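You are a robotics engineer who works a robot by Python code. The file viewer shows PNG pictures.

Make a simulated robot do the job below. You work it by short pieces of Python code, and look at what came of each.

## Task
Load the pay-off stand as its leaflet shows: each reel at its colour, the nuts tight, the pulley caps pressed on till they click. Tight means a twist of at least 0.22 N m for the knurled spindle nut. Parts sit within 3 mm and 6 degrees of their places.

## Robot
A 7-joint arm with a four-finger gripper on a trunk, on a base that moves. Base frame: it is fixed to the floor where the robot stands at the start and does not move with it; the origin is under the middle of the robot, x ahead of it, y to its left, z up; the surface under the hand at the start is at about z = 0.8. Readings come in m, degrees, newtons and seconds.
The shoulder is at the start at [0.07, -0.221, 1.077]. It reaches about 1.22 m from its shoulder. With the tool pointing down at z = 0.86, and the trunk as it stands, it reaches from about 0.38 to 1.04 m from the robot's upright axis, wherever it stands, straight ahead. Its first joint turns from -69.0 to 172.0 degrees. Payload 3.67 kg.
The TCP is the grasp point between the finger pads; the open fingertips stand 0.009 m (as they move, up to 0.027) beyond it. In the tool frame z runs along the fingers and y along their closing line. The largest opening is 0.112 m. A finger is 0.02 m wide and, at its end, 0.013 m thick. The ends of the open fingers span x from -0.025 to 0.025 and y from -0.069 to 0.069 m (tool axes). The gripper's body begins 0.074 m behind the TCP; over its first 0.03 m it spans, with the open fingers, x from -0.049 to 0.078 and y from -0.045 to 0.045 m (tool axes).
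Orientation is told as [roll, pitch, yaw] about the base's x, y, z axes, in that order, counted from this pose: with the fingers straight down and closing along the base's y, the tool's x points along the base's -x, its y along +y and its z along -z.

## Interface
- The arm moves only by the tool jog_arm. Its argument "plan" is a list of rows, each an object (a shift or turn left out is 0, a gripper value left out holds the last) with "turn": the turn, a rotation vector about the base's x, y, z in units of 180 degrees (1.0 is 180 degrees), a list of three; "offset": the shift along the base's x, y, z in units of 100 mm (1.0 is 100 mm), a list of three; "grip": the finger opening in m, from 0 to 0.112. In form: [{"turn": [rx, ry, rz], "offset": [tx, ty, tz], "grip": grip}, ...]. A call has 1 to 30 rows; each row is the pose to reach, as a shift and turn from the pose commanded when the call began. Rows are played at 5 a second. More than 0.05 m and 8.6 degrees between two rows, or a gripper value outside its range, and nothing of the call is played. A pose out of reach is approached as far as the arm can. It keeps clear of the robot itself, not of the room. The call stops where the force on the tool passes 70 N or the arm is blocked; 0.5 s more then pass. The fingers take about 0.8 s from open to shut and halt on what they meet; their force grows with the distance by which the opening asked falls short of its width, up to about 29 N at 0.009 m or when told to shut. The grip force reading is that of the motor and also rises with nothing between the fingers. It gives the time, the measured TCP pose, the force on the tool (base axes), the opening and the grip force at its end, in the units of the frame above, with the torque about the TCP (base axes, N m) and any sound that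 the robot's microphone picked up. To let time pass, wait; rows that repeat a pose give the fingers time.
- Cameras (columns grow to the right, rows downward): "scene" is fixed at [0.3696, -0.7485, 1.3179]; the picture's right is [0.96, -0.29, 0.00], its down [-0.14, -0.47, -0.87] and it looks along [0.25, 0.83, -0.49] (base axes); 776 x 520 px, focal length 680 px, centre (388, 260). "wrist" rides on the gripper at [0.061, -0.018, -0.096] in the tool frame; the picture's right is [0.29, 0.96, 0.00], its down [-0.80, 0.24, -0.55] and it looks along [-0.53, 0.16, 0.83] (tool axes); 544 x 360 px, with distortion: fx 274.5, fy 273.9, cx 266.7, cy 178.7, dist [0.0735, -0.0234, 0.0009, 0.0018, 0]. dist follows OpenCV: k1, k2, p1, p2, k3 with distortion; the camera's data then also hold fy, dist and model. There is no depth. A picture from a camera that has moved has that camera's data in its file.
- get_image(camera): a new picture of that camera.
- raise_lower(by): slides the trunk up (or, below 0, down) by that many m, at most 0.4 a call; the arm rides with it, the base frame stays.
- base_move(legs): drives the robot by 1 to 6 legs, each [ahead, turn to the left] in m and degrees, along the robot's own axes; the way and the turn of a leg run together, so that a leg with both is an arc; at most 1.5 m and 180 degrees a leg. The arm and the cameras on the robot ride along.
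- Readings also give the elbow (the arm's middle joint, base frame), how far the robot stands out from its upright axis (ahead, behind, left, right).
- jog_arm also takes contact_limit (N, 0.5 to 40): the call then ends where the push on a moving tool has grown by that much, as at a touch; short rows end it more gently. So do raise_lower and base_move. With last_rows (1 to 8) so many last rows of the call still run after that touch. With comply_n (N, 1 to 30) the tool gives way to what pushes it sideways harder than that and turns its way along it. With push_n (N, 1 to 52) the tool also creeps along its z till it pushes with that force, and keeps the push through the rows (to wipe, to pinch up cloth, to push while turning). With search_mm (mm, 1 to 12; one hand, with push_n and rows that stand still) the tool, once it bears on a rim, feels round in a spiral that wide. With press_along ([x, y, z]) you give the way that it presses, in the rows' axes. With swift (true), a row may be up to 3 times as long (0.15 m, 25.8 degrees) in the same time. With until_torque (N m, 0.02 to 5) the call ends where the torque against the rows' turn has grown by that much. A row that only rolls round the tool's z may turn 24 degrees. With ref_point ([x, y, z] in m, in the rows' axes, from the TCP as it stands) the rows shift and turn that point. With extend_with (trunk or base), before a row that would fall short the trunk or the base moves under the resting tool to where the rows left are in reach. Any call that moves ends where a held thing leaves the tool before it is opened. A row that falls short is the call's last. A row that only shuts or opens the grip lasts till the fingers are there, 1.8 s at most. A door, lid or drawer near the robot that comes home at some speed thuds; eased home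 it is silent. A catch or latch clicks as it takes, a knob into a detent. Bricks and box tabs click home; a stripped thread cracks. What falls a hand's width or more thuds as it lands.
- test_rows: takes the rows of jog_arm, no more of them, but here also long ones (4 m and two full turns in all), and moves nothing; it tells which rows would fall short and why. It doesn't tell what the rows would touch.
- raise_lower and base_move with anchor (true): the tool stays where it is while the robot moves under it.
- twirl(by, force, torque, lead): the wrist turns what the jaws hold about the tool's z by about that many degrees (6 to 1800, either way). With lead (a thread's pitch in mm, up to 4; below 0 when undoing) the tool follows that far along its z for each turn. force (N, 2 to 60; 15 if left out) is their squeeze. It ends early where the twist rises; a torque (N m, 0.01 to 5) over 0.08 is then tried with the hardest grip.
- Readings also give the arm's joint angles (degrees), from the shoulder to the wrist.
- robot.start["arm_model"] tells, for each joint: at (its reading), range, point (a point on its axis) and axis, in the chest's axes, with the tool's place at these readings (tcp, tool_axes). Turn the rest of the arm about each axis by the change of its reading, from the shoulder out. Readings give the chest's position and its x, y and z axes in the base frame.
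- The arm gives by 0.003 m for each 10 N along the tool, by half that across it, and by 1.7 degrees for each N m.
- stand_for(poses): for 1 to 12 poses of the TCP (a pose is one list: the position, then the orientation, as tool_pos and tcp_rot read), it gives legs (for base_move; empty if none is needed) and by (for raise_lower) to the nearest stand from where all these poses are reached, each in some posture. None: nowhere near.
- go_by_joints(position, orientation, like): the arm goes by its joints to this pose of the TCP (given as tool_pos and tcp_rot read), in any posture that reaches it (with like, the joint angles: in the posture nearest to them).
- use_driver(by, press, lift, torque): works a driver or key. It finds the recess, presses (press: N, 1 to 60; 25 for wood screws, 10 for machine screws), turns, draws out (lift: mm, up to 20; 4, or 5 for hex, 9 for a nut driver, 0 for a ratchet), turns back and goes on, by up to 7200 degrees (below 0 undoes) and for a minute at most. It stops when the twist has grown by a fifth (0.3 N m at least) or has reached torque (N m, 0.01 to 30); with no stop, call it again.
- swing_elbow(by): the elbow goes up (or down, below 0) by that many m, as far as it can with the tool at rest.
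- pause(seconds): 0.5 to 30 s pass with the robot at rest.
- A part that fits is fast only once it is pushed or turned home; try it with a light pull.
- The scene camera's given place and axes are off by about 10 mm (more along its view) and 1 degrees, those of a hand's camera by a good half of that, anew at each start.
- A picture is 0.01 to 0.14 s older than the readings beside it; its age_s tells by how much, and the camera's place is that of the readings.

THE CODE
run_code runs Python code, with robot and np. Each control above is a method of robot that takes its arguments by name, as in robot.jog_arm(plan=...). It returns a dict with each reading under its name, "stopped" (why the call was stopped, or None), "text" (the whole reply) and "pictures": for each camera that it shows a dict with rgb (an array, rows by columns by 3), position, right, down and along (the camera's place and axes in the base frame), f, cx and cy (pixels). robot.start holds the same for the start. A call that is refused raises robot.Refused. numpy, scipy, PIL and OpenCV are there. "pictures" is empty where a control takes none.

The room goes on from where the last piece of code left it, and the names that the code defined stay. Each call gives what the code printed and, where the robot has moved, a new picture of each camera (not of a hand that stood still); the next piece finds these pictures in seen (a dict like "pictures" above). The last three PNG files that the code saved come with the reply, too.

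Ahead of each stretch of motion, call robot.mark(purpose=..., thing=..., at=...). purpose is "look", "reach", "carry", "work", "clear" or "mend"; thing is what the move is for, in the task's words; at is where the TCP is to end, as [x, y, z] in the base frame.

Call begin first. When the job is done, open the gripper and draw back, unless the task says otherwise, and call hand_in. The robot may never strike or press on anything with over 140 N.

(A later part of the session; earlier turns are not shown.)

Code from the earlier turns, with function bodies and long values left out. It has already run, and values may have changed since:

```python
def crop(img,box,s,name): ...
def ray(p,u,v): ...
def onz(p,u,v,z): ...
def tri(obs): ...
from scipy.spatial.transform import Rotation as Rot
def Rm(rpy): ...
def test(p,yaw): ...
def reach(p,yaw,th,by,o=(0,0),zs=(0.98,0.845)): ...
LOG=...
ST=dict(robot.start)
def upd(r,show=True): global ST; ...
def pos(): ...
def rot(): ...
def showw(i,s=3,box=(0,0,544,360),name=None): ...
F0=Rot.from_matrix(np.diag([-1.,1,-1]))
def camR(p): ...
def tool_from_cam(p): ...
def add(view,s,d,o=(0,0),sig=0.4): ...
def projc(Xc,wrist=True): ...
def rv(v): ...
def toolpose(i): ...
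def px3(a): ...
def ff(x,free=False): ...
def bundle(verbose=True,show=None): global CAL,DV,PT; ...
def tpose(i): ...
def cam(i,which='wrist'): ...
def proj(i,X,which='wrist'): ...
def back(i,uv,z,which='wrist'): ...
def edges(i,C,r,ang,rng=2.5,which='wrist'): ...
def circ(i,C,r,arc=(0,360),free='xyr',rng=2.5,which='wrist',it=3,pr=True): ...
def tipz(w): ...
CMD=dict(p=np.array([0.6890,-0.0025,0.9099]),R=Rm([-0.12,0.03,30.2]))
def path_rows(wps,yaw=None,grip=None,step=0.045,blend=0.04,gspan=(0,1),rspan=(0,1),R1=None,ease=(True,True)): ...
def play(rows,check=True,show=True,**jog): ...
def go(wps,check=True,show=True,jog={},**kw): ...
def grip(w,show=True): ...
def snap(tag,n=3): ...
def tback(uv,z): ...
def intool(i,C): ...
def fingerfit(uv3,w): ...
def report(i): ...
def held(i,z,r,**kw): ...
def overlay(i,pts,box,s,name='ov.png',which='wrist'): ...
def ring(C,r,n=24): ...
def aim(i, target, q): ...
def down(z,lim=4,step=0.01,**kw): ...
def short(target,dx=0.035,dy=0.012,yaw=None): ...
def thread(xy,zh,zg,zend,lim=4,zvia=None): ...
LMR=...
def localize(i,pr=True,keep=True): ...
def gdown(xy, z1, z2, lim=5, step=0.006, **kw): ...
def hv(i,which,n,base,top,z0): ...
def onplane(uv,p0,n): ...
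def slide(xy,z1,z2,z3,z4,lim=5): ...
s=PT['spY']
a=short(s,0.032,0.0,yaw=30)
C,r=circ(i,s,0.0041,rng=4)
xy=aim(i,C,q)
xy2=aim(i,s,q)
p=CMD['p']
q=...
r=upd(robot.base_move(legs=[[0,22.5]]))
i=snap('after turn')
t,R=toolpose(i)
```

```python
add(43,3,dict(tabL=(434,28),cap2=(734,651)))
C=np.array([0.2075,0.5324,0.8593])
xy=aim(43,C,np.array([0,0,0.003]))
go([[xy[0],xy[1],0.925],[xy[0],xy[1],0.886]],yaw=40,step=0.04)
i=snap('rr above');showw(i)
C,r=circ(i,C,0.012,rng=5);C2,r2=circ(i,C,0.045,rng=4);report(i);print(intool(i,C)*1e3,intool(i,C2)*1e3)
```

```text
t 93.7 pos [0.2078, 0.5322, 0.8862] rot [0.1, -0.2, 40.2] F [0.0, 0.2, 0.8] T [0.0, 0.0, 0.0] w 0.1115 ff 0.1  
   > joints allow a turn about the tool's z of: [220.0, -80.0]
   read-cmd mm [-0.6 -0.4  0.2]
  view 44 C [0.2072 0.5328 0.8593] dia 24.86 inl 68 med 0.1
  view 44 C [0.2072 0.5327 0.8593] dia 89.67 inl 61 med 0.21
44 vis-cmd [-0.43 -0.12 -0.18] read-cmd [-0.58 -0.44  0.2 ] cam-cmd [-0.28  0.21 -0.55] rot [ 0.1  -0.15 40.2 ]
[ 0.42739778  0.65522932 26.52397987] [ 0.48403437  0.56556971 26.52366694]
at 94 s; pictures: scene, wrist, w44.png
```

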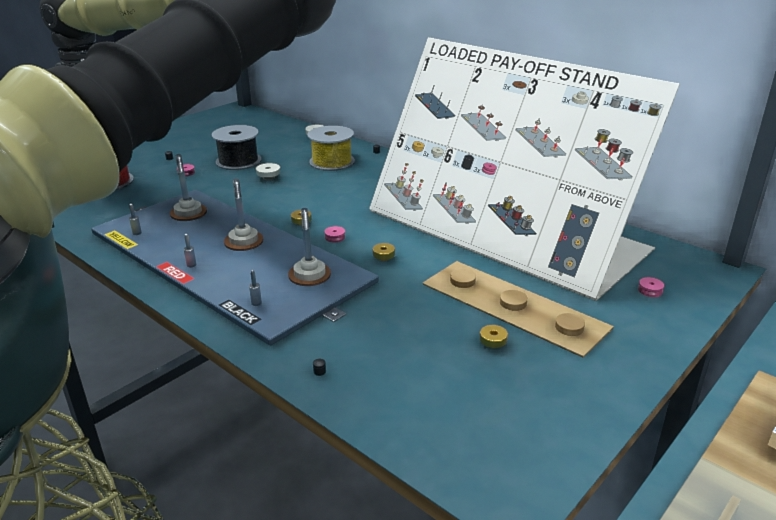

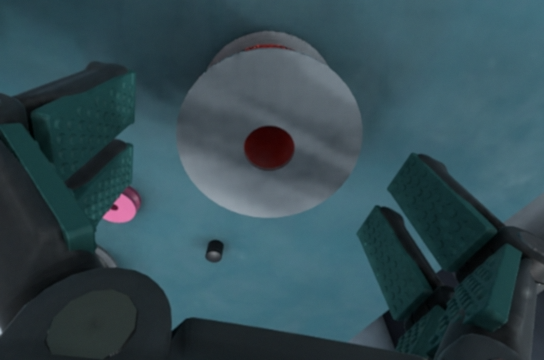

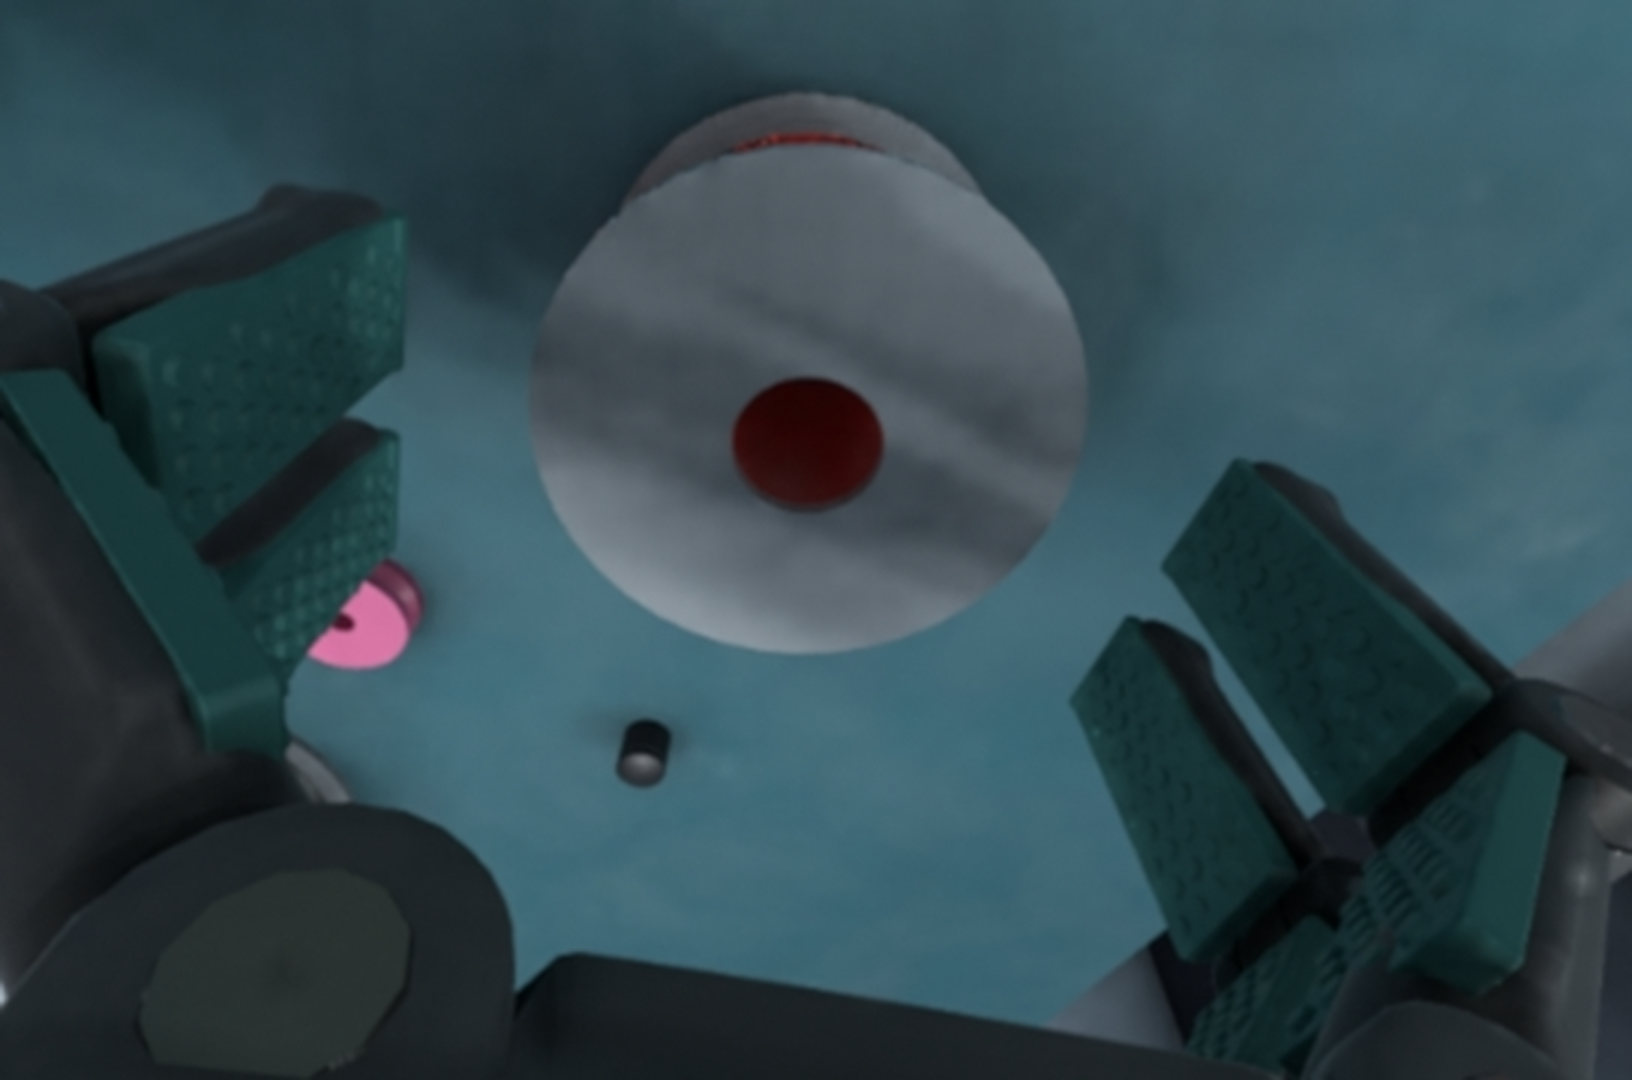

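```python
add(44,3,dict(cap2=(642,767),pk3=(344,622),rr=(808,445)))
xy=aim(44,(C+C2)/2,np.array([0,0,0.003]))
go([[xy[0],xy[1],0.875],[xy[0],xy[1],0.862]],step=0.02,show=False)
grip(0.075);LMR.pop('rr')
i=snap('rr held');q=held(i,0.003,0.012);held(i,0.003,0.045);showw(i)
assert 0.08<ST['gripper_width']<0.093
s=PT['spR']
robot.mark(purpose='carry',thing='red reel',at=[s[0],s[1],0.886])
p=CMD['p'];go([[p[0],p[1],0.92]],step=0.03)
i=snap('rr lifted');q=held(i,0.003,0.012);held(i,0.003,0.045);showw(i)
```

```text
t 95.5 pos [0.2075, 0.5335, 0.8615] rot [0.2, -0.2, 40.2] F [2.2, -0.6, 3.3] T [0.1, 0.13, -0.01] w 0.0885 ff 29.0  
   > mean force: [0.04, 0.03, 1.39]
   > joints allow a turn about the tool's z of: [230.0, -80.0]
   read-cmd mm [-0.2  0.6 -0.5]
held [ 0.25 -0.66  3.  ] dia 25.04
held [ 0.34 -0.7   3.  ] dia 90.03
t 96.7 pos [0.2067, 0.5324, 0.9201] rot [0.1, -0.2, 40.2] F [0.0, -0.5, -4.4] T [0.03, -0.02, 0.02] w 0.088 ff 29.0  
   > joints allow a turn about the tool's z of: [200.0, -80.0]
   read-cmd mm [-1.  -0.5  0.1]
held [ 0.32 -0.68  3.  ] dia 25.08
held [ 0.36 -0.74  3.  ] dia 90.07
at 97 s; pictures: scene, wrist, w45.png, w46.png
```

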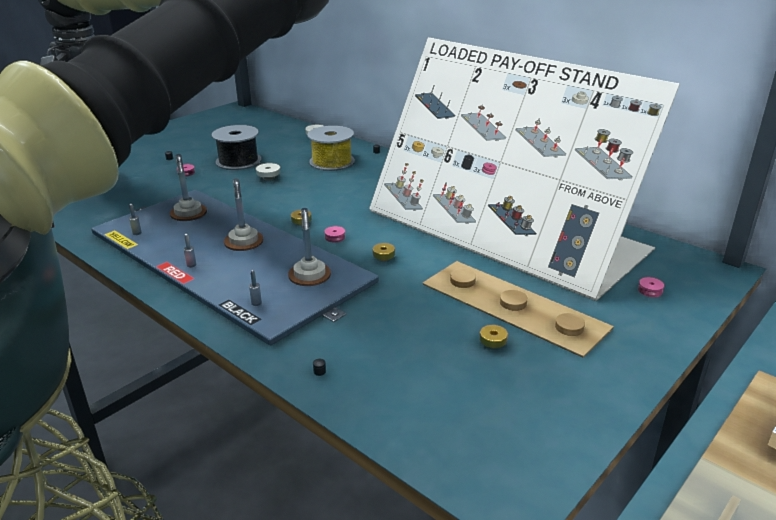

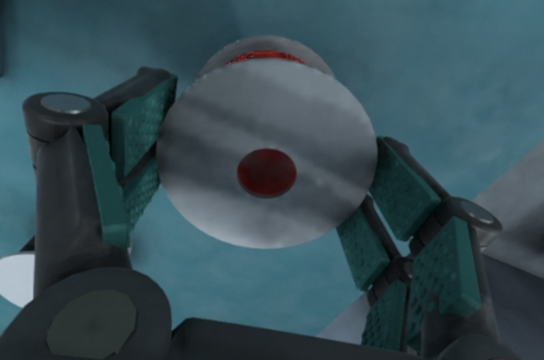

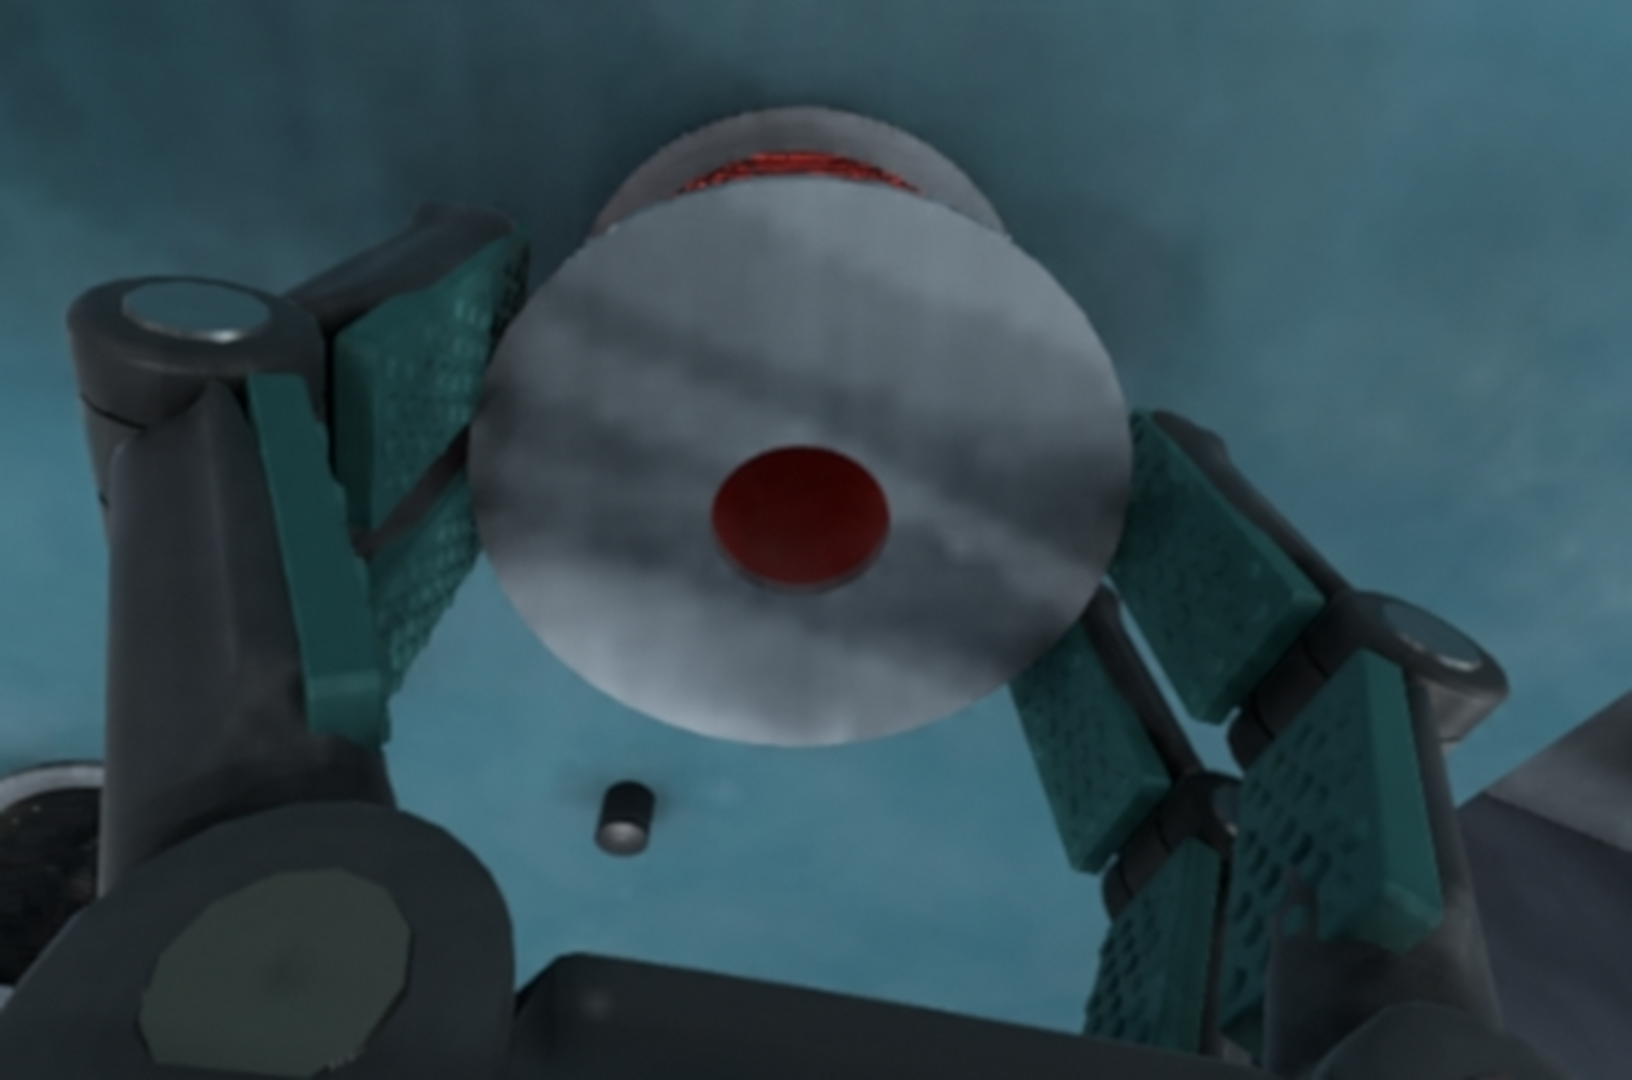

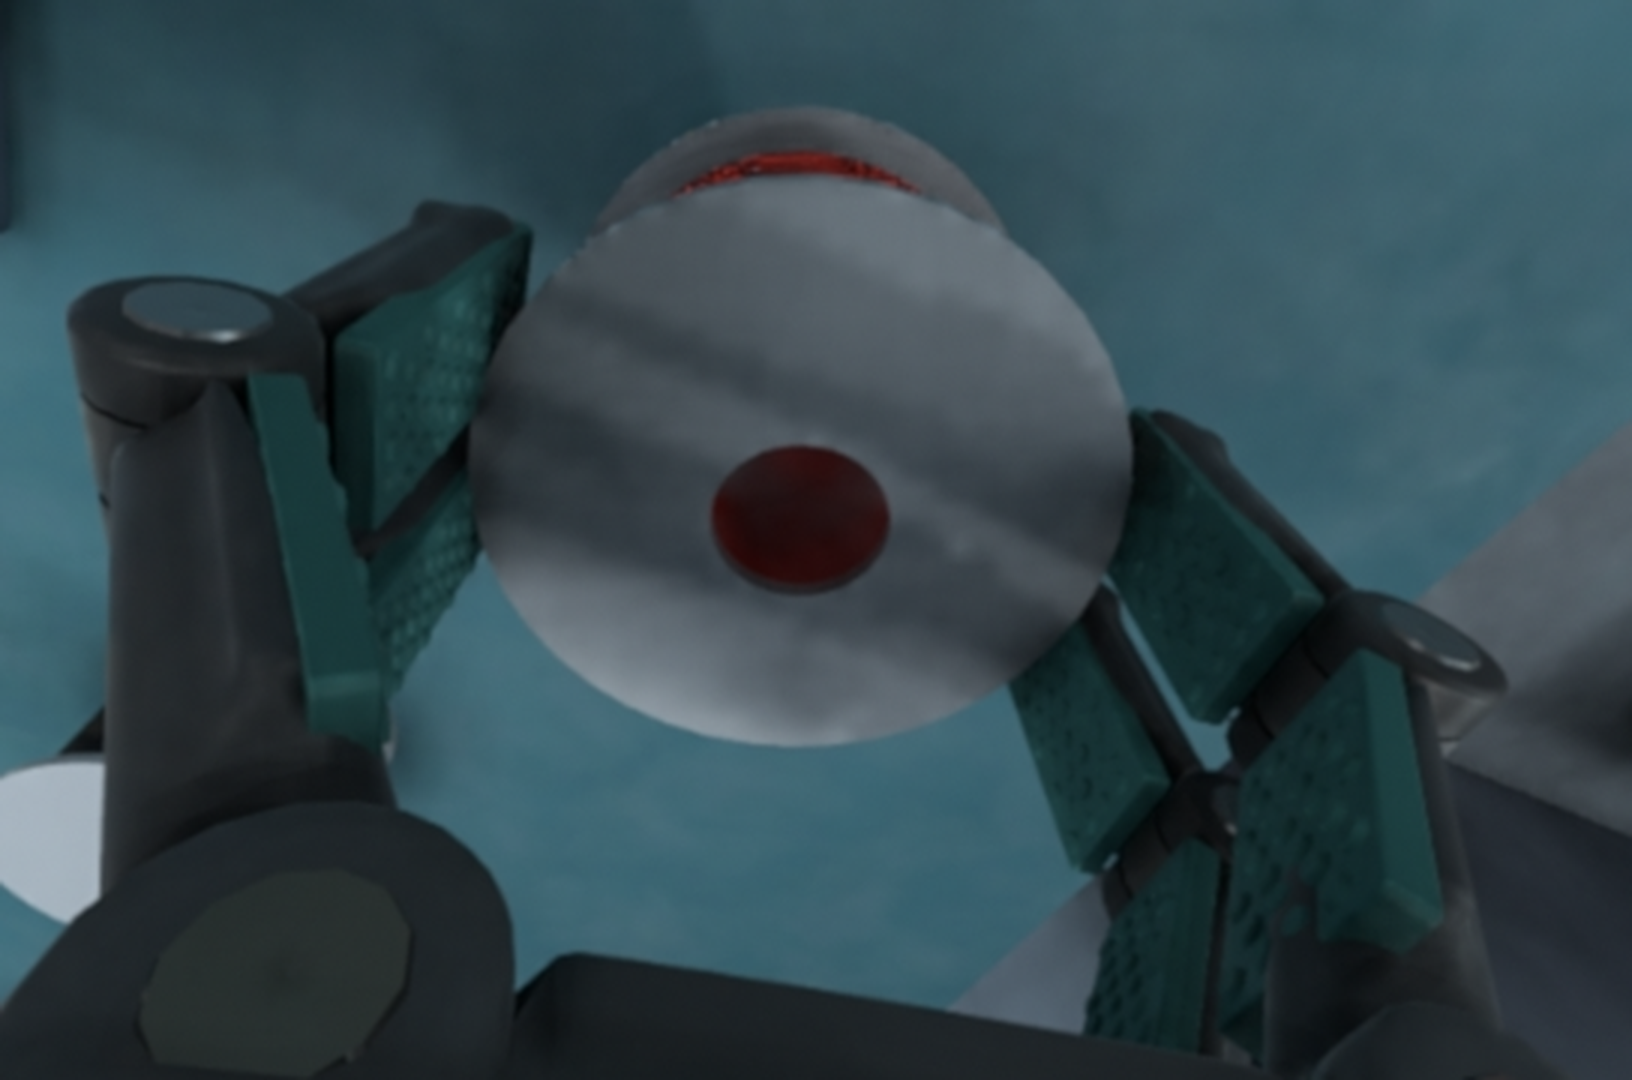

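```python
p=CMD['p'];s=PT['spR'];q=np.array([0.0003,-0.0007,0.06])
xy=s[:2]-((Rm([0,0,30])*F0).apply(q))[:2]+[0.0005,0.0003]
go([[p[0]+0.02,p[1]-0.03,1.005],[xy[0],xy[1],1.005],[xy[0],xy[1],0.985]],yaw=30,step=0.04,blend=0.05)
i=snap('rr over R');localize(i);held(i,0.003,0.045);showw(i)
xy2=aim(i,s,q);print((xy2-xy)*1e3)
assert np.linalg.norm(xy2-xy)<0.004
go([[xy2[0],xy2[1],0.97],[xy2[0],xy2[1],0.905]],step=0.025)
i=snap('rr on R');localize(i,keep=False);showw(i)
C,r=circ(i,s,0.0041,rng=4);print(intool(i,C)*1e3)
```

```text
t 99.9 pos [0.4226, 0.1979, 0.9832] rot [0.1, -0.1, 30.3] F [-0.3, -0.3, -3.8] T [0.01, -0.01, 0.01] w 0.088 ff 28.8  
   > joints allow a turn about the tool's z of: [310.0, -90.0]
   read-cmd mm [-0.4  0.1 -1.8]
loc 47 ['spY'] maxres px 0.06
47 vis-cmd [ 0.02 -0.18 -1.78] read-cmd [-0.42  0.07 -1.8 ] cam-cmd [ 0.98 -0.01 -1.43] rot [ 0.05 -0.08 30.31]
held [ 0.33 -0.7   3.  ] dia 89.95
[-0.56391766 -0.20854297]
t 101.4 pos [0.423, 0.1964, 0.9025] rot [0.1, 0.0, 30.3] F [0.8, 0.2, -4.4] T [0.01, 0.01, 0.01] w 0.088 ff 28.9  
   > joints allow a turn about the tool's z of: [260.0, -80.0]
   read-cmd mm [ 0.5 -1.2 -2.5]
loc 48 ['pk3'] maxres px 0.06
48 vis-cmd [ 0.79 -0.73 -1.27] read-cmd [ 0.54 -1.22 -2.5 ] cam-cmd [ 1.49 -0.08  0.21] rot [ 7.000e-02 -3.000e-02  3.029e+01]
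  view 48 C [0.4228 0.1962 0.9142] dia 9.97 inl 47 med 0.15
[  0.69178935  -0.40184629 -10.49135903]
at 101 s; pictures: scene, wrist, w47.png, w48.png
```

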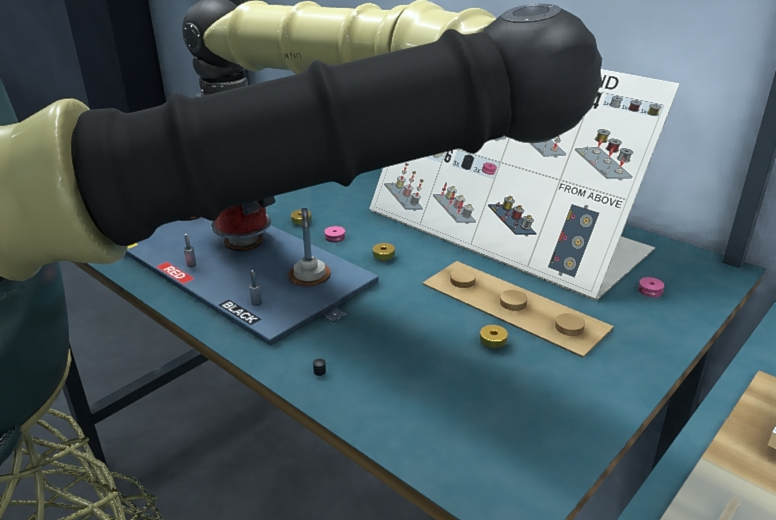

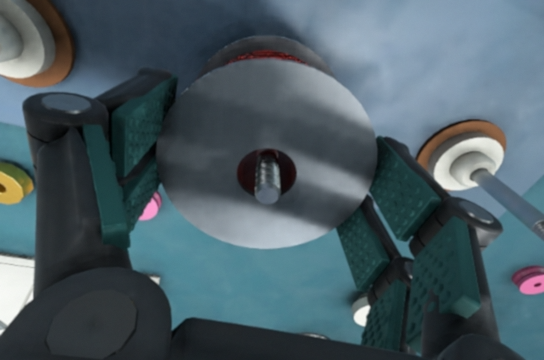

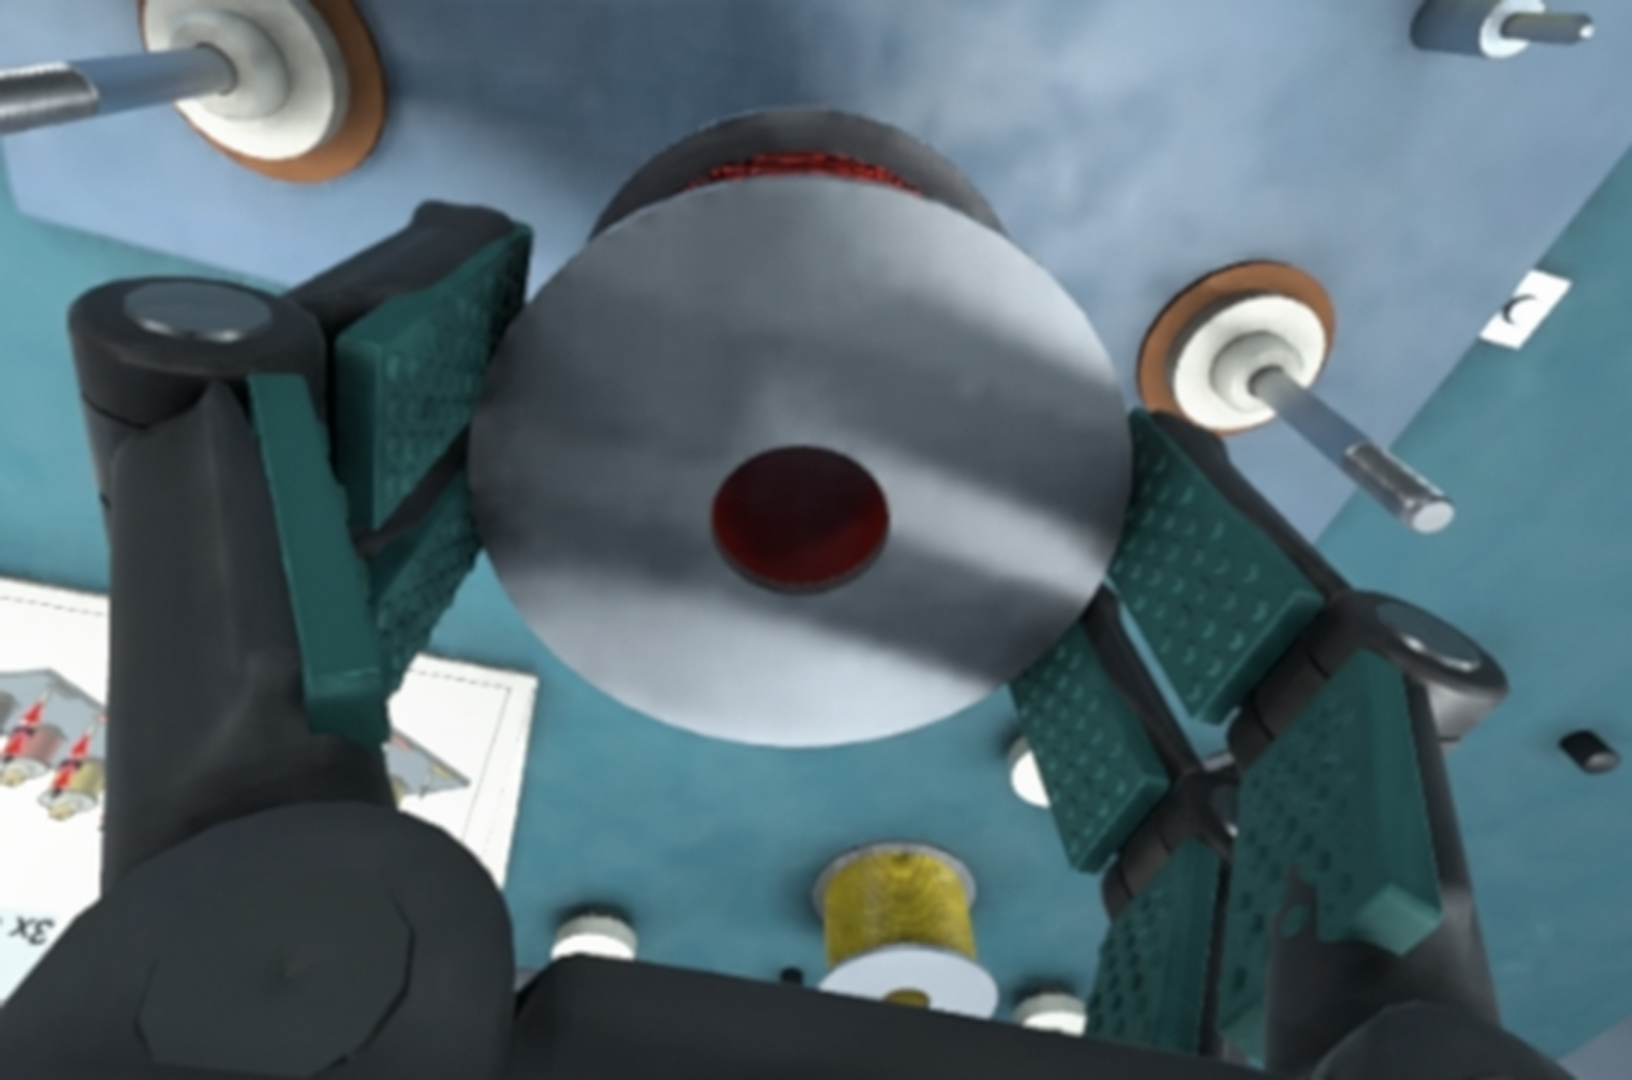

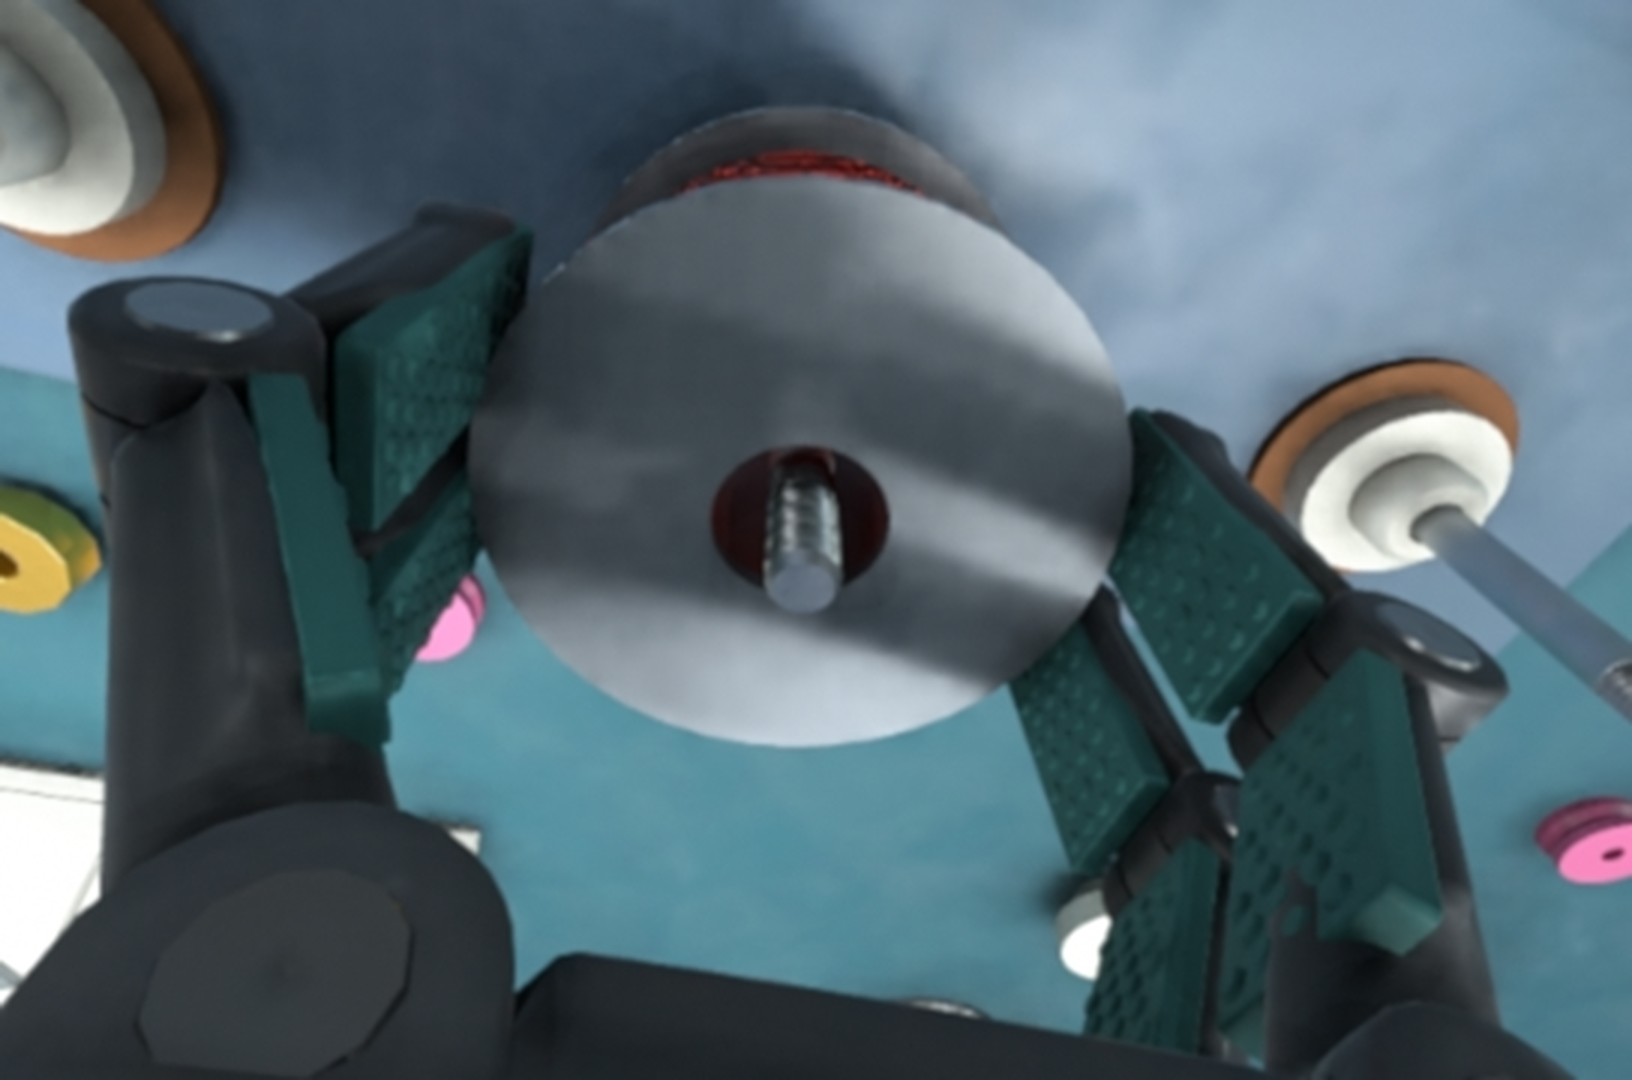

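```python
add(47,3,dict(pY=(1586,32),tabL=(1526,307),cap2=(1600,760),lf1=(536,676)))
r=down(0.881,lim=7,step=0.006)
i=snap('rr seated');showw(i);held(i,0.003,0.045)
crop(LOG[i]['scene']['rgb'],(180,180,340,300),8,'a.png')
```

```text
t 103.0 pos [0.4225, 0.1963, 0.8886] rot [0.2, -0.1, 30.3] F [-0.4, -0.2, -2.3] T [0.0, -0.04, 0.01] w 0.088 ff 28.5 STOP stopped in row 5: the force on the tool changed by as much as was asked; the commanded pose now lies on the row's line, as far along as the tool got
   > joints allow a turn about the tool's z of: [260.0, -80.0]
   > stopped in row 5: the force on the tool changed by as much as was asked; the commanded pose now lies on the row's line, as far along as the tool got
   read-cmd mm [ 0.  -1.3 -0.7]
held [ 0.37 -0.73  3.  ] dia 90.0
at 103 s; pictures: scene, wrist, w49.png, a.png
```

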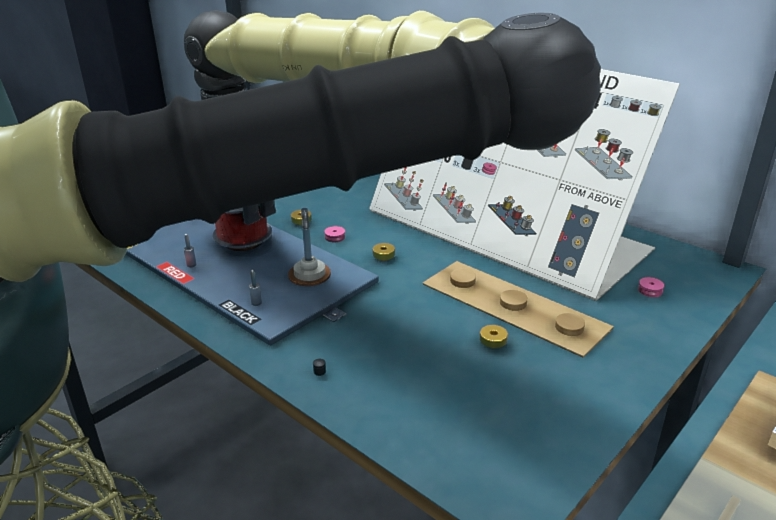

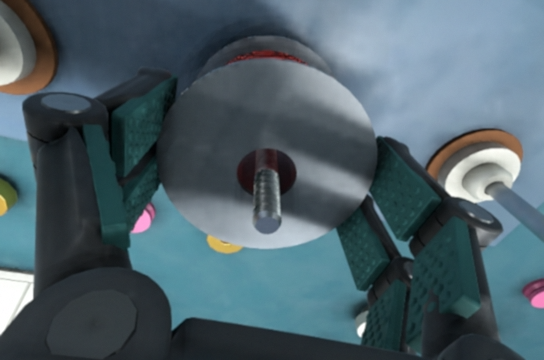

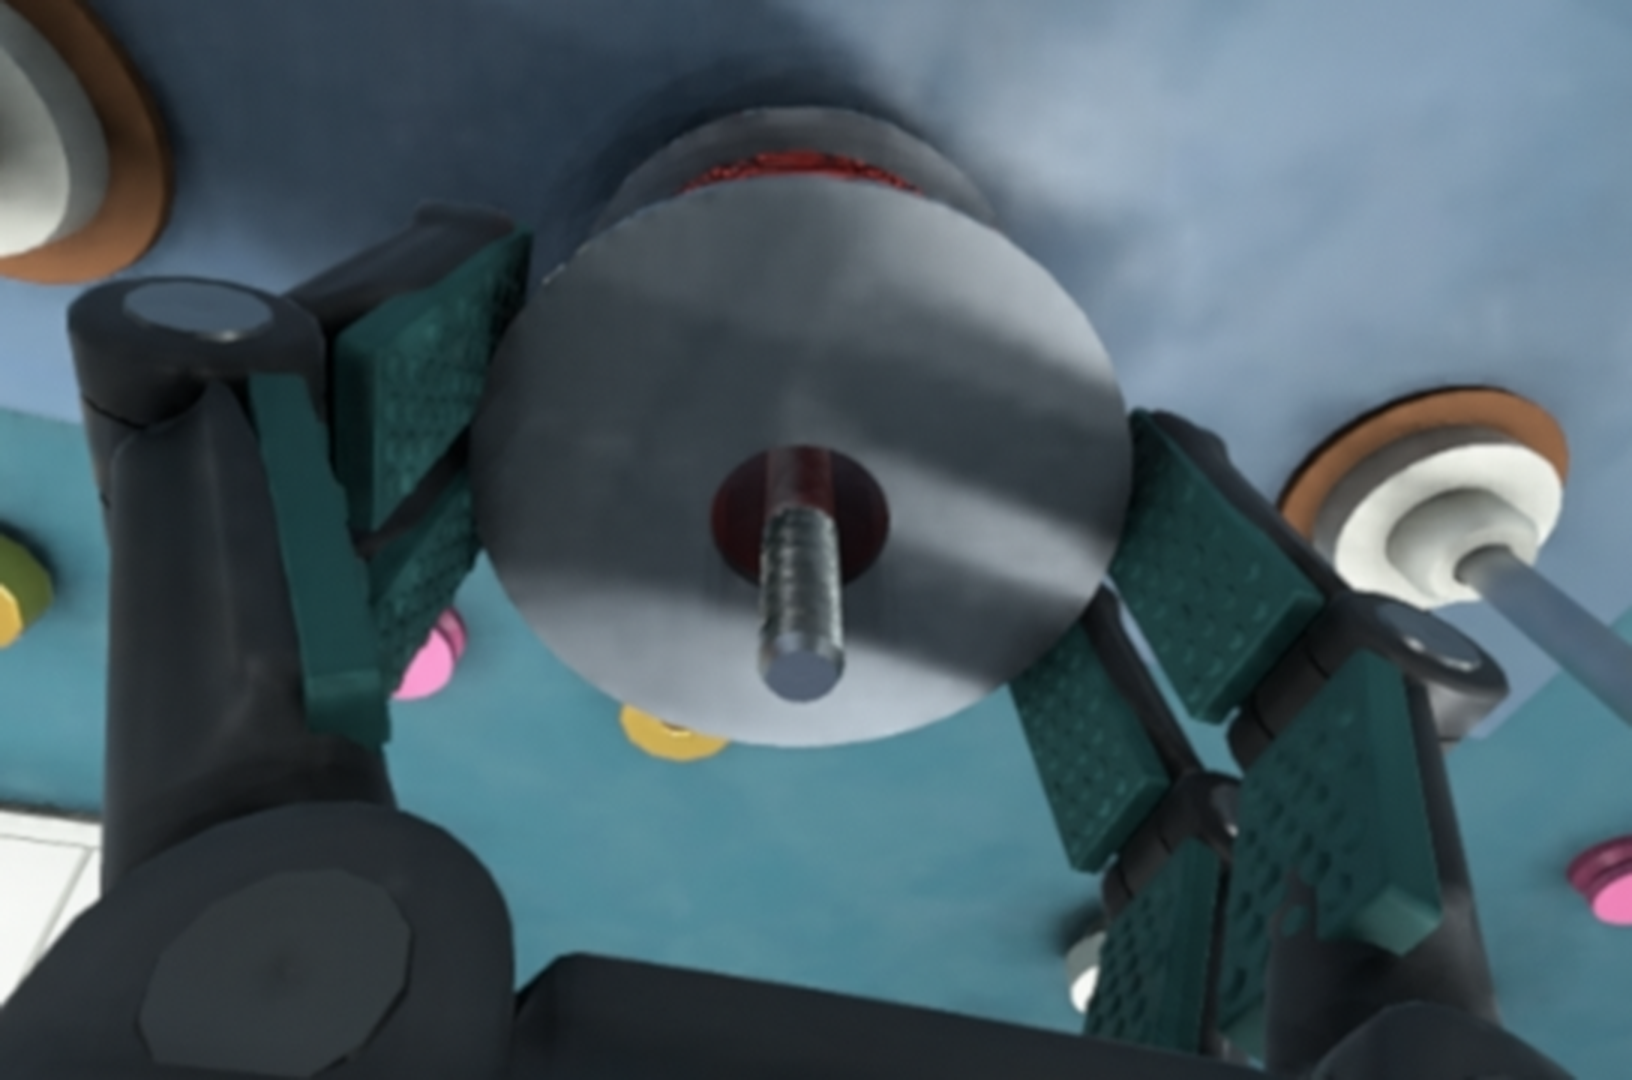

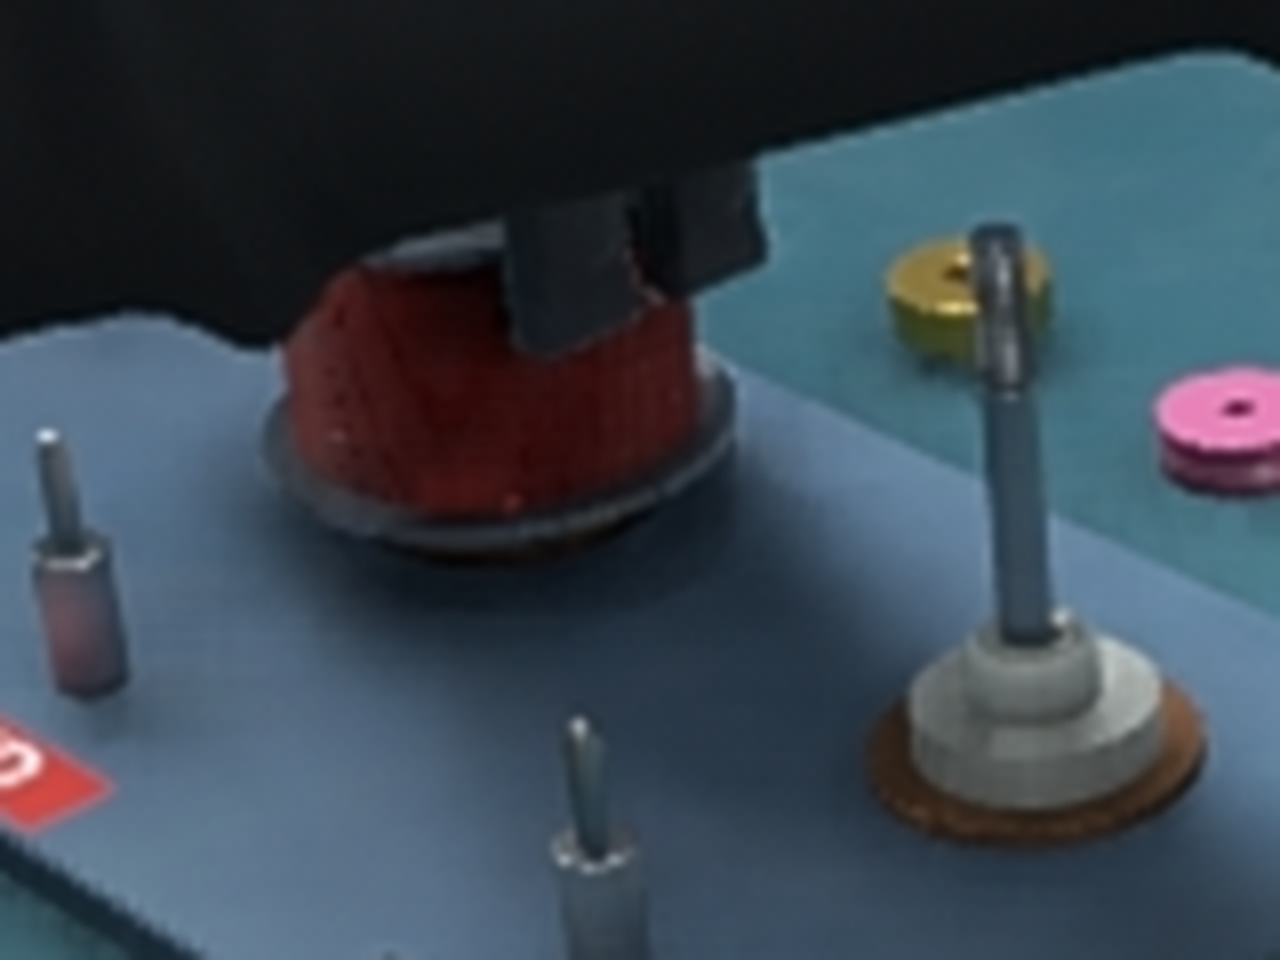

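```python
robot.mark(purpose='clear',thing='red reel',at=[*map(float,CMD['p'][:2]),0.95])
grip(0.112)
i=snap('rr rel');t,R=tpose(i);C,r=circ(i,t+R@[0,0,0.003],0.045,free='xyz');print(intool(i,C)*1e3)
c=PT['rb'];p=CMD['p']
robot.mark(purpose='reach',thing='black reel',at=[c[0],c[1],0.862])
go([[p[0],p[1],0.965],[c[0],c[1],0.945],[c[0],c[1],0.886]],blend=0.035,yaw=35,rspan=(0.2,0.8))
i=snap('rb above');showw(i)
C,r=circ(i,c,0.0124,rng=5);C2,r2=circ(i,c,0.045,rng=4);report(i);print(intool(i,C)*1e3,intool(i,C2)*1e3,ST['elbow'])
```

```text
t 103.5 pos [0.4235, 0.1964, 0.8878] rot [0.2, -0.1, 30.3] F [0.2, -0.1, 0.2] T [-0.02, 0.0, 0.01] w 0.1116 ff 0.0  
   > mean force: [-0.32, -0.11, -0.33]
   > joints allow a turn about the tool's z of: [260.0, -80.0]
   read-cmd mm [ 1.  -1.2 -1.5]
  view 50 C [0.4237 0.1964 0.8849] dia 90.0 inl 50 med 0.21
[-0.22971999 -1.10000677  3.15364358]
t 106.6 pos [0.4513, 0.5586, 0.8837] rot [0.0, -0.2, 34.8] F [-0.7, 0.4, 0.7] T [0.01, 0.01, -0.01] w 0.1116 ff 0.0  
   > joints allow a turn about the tool's z of: [290.0, -60.0]
   read-cmd mm [-1.4 -1.5 -2.3]
  view 51 C [0.4531 0.5603 0.8593] dia 24.82 inl 60 med 0.08
  view 51 C [0.453  0.5601 0.8593] dia 89.72 inl 61 med 0.16
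51 vis-cmd [-1.59 -0.66 -1.2 ] read-cmd [-1.36 -1.49 -2.3 ] cam-cmd [-1.81  0.17 -0.1 ] rot [ 2.000e-02 -1.400e-01  3.487e+01]
[-2.03730528 -0.46360957 25.50787033] [-1.90095523 -0.53281732 25.50751214] [0.5883, 0.0974, 1.1382]
at 107 s; pictures: scene, wrist, w51.png
```

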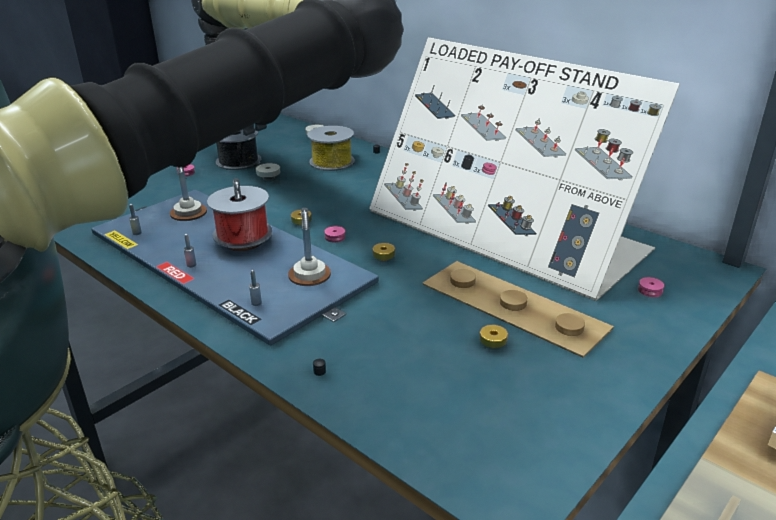

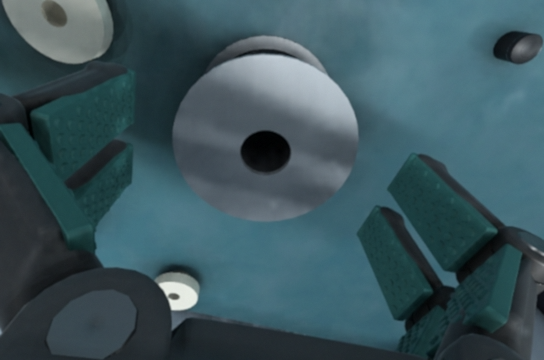

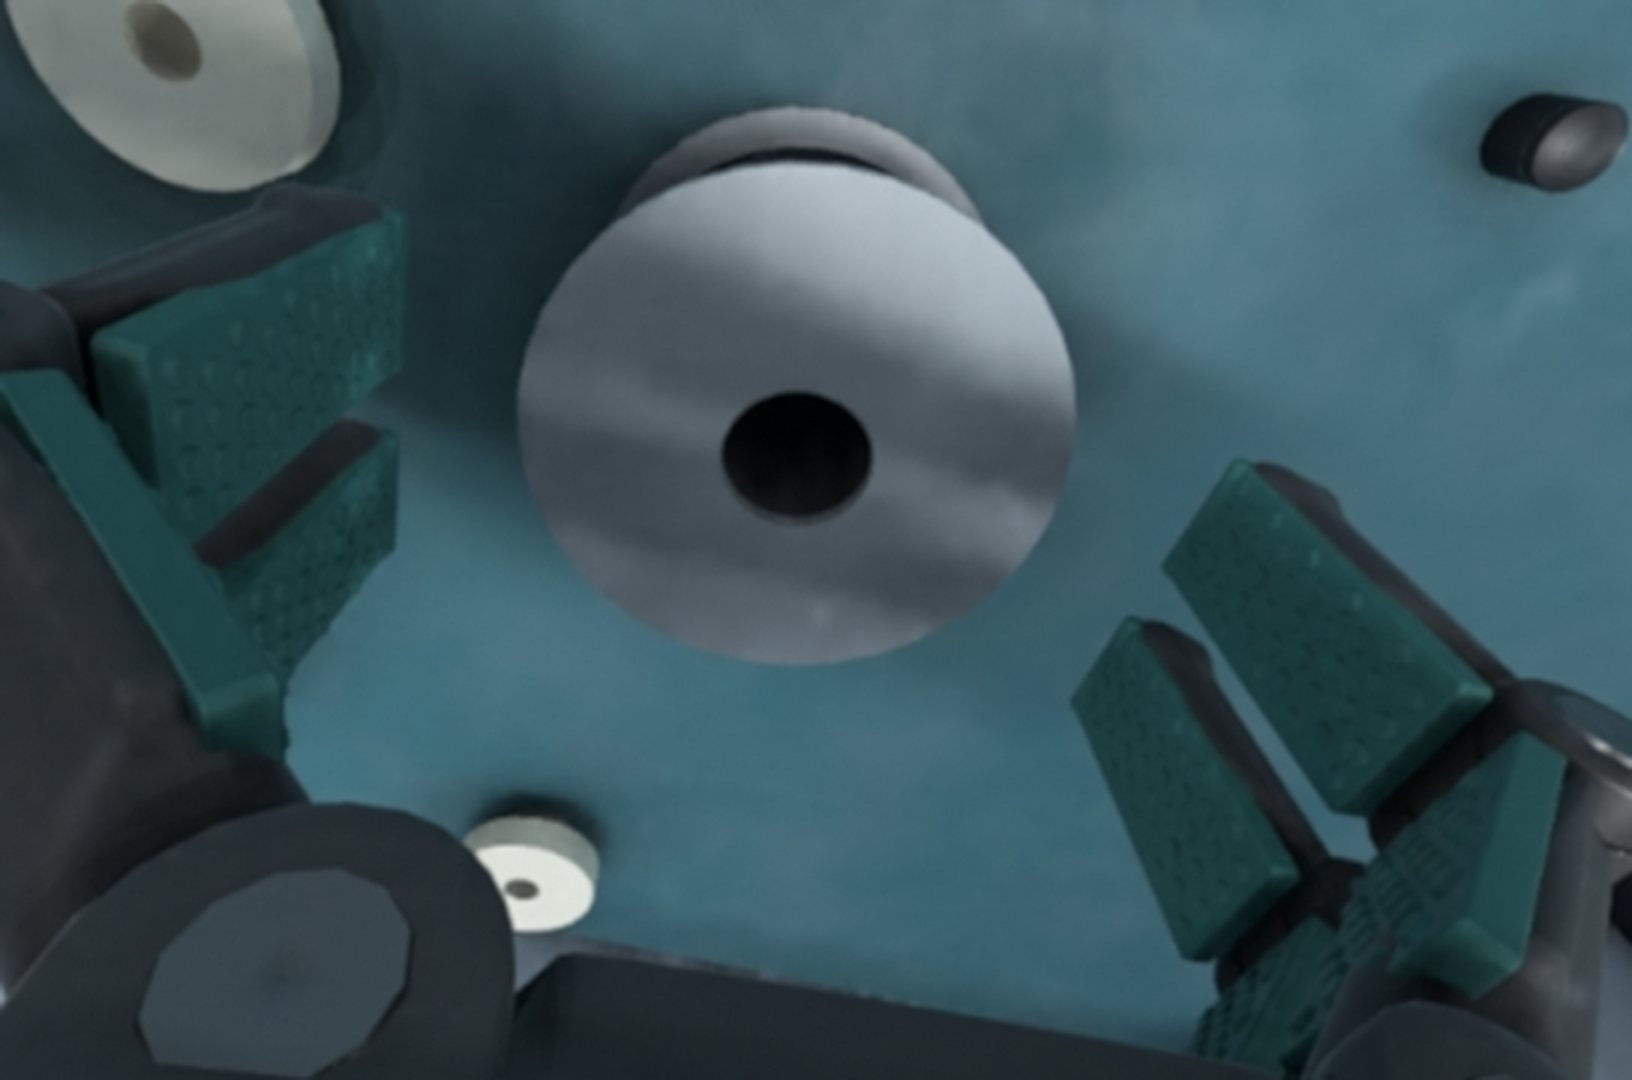

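```python
add(51,3,dict(rb=(797,457),u1=(163,42),u2=(521,888),cap2=(1578,145)))
CMD['p'][2]-=0.001
xy=aim(51,(C+C2)/2,np.array([0,0,0.003]))
go([[xy[0],xy[1],0.875],[xy[0],xy[1],0.862]],step=0.02,show=False)
grip(0.075);LMR.pop('rb')
i=snap('rb held');q=held(i,0.003,0.045);q[2]=0.06
assert 0.08<ST['gripper_width']<0.093
s=PT['spB'];p=CMD['p']
robot.mark(purpose='carry',thing='black reel',at=[s[0],s[1],0.888])
xy=s[:2]-((Rm([0,0,30])*F0).apply(q))[:2]+[0.0005,0.0003]
go([[p[0],p[1],0.92],[0.48,0.36,1.005],[xy[0],xy[1],1.005],[xy[0],xy[1],0.985]],yaw=30,step=0.04,blend=0.05)
i=snap('rb over B');localize(i);q=held(i,0.003,0.045);q[2]=0.06;showw(i)
xy2=aim(i,s,q);print((xy2-xy)*1e3)
assert np.linalg.norm(xy2-xy)<0.004
go([[xy2[0],xy2[1],0.97],[xy2[0],xy2[1],0.906]],step=0.025)
i=snap('rb on B');showw(i)
C,r=circ(i,s,0.0041,rng=4);print(intool(i,C)*1e3)
```

```text
t 108.2 pos [0.4545, 0.56, 0.8618] rot [0.0, -0.2, 34.9] F [0.9, 3.2, 1.4] T [0.01, 0.05, -0.06] w 0.0881 ff 28.9  
   > mean force: [0.01, 1.1, 1.22]
   > joints allow a turn about the tool's z of: [280.0, -60.0]
   read-cmd mm [-0.1 -0.8 -0.2]
held [ 1.  -0.5  3. ] dia 89.81
t 112.1 pos [0.5004, 0.0679, 0.9848] rot [-0.1, -0.1, 30.0] F [1.4, 0.2, -4.0] T [0.0, 0.01, -0.01] w 0.0881 ff 28.8  
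   > joints allow a turn about the tool's z of: [280.0, -70.0]
   read-cmd mm [-0.8 -1.8 -0.2]
loc 53 ['spR'] maxres px 0.12
53 vis-cmd [-0.84 -1.73  0.05] read-cmd [-0.79 -1.76 -0.2 ] cam-cmd [ 0.87 -0.82  0.91] rot [-0.09 -0.05 30.02]
held [ 1.   -0.51  3.  ] dia 89.73
[0.23513583 1.4911252 ]
t 113.7 pos [0.501, 0.0705, 0.9052] rot [-0.1, -0.1, 30.1] F [-0.4, 0.0, -4.2] T [0.04, 0.02, 0.0] w 0.0881 ff 28.9  
   > joints allow a turn about the tool's z of: [270.0, -70.0]
   read-cmd mm [-0.4 -0.7 -0.8]
  view 54 C [0.5006 0.0683 0.9142] dia 10.05 inl 44 med 0.21
[ 1.82698151 -2.39684572 -7.90057354]
at 114 s; pictures: scene, wrist, w53.png, w54.png
```

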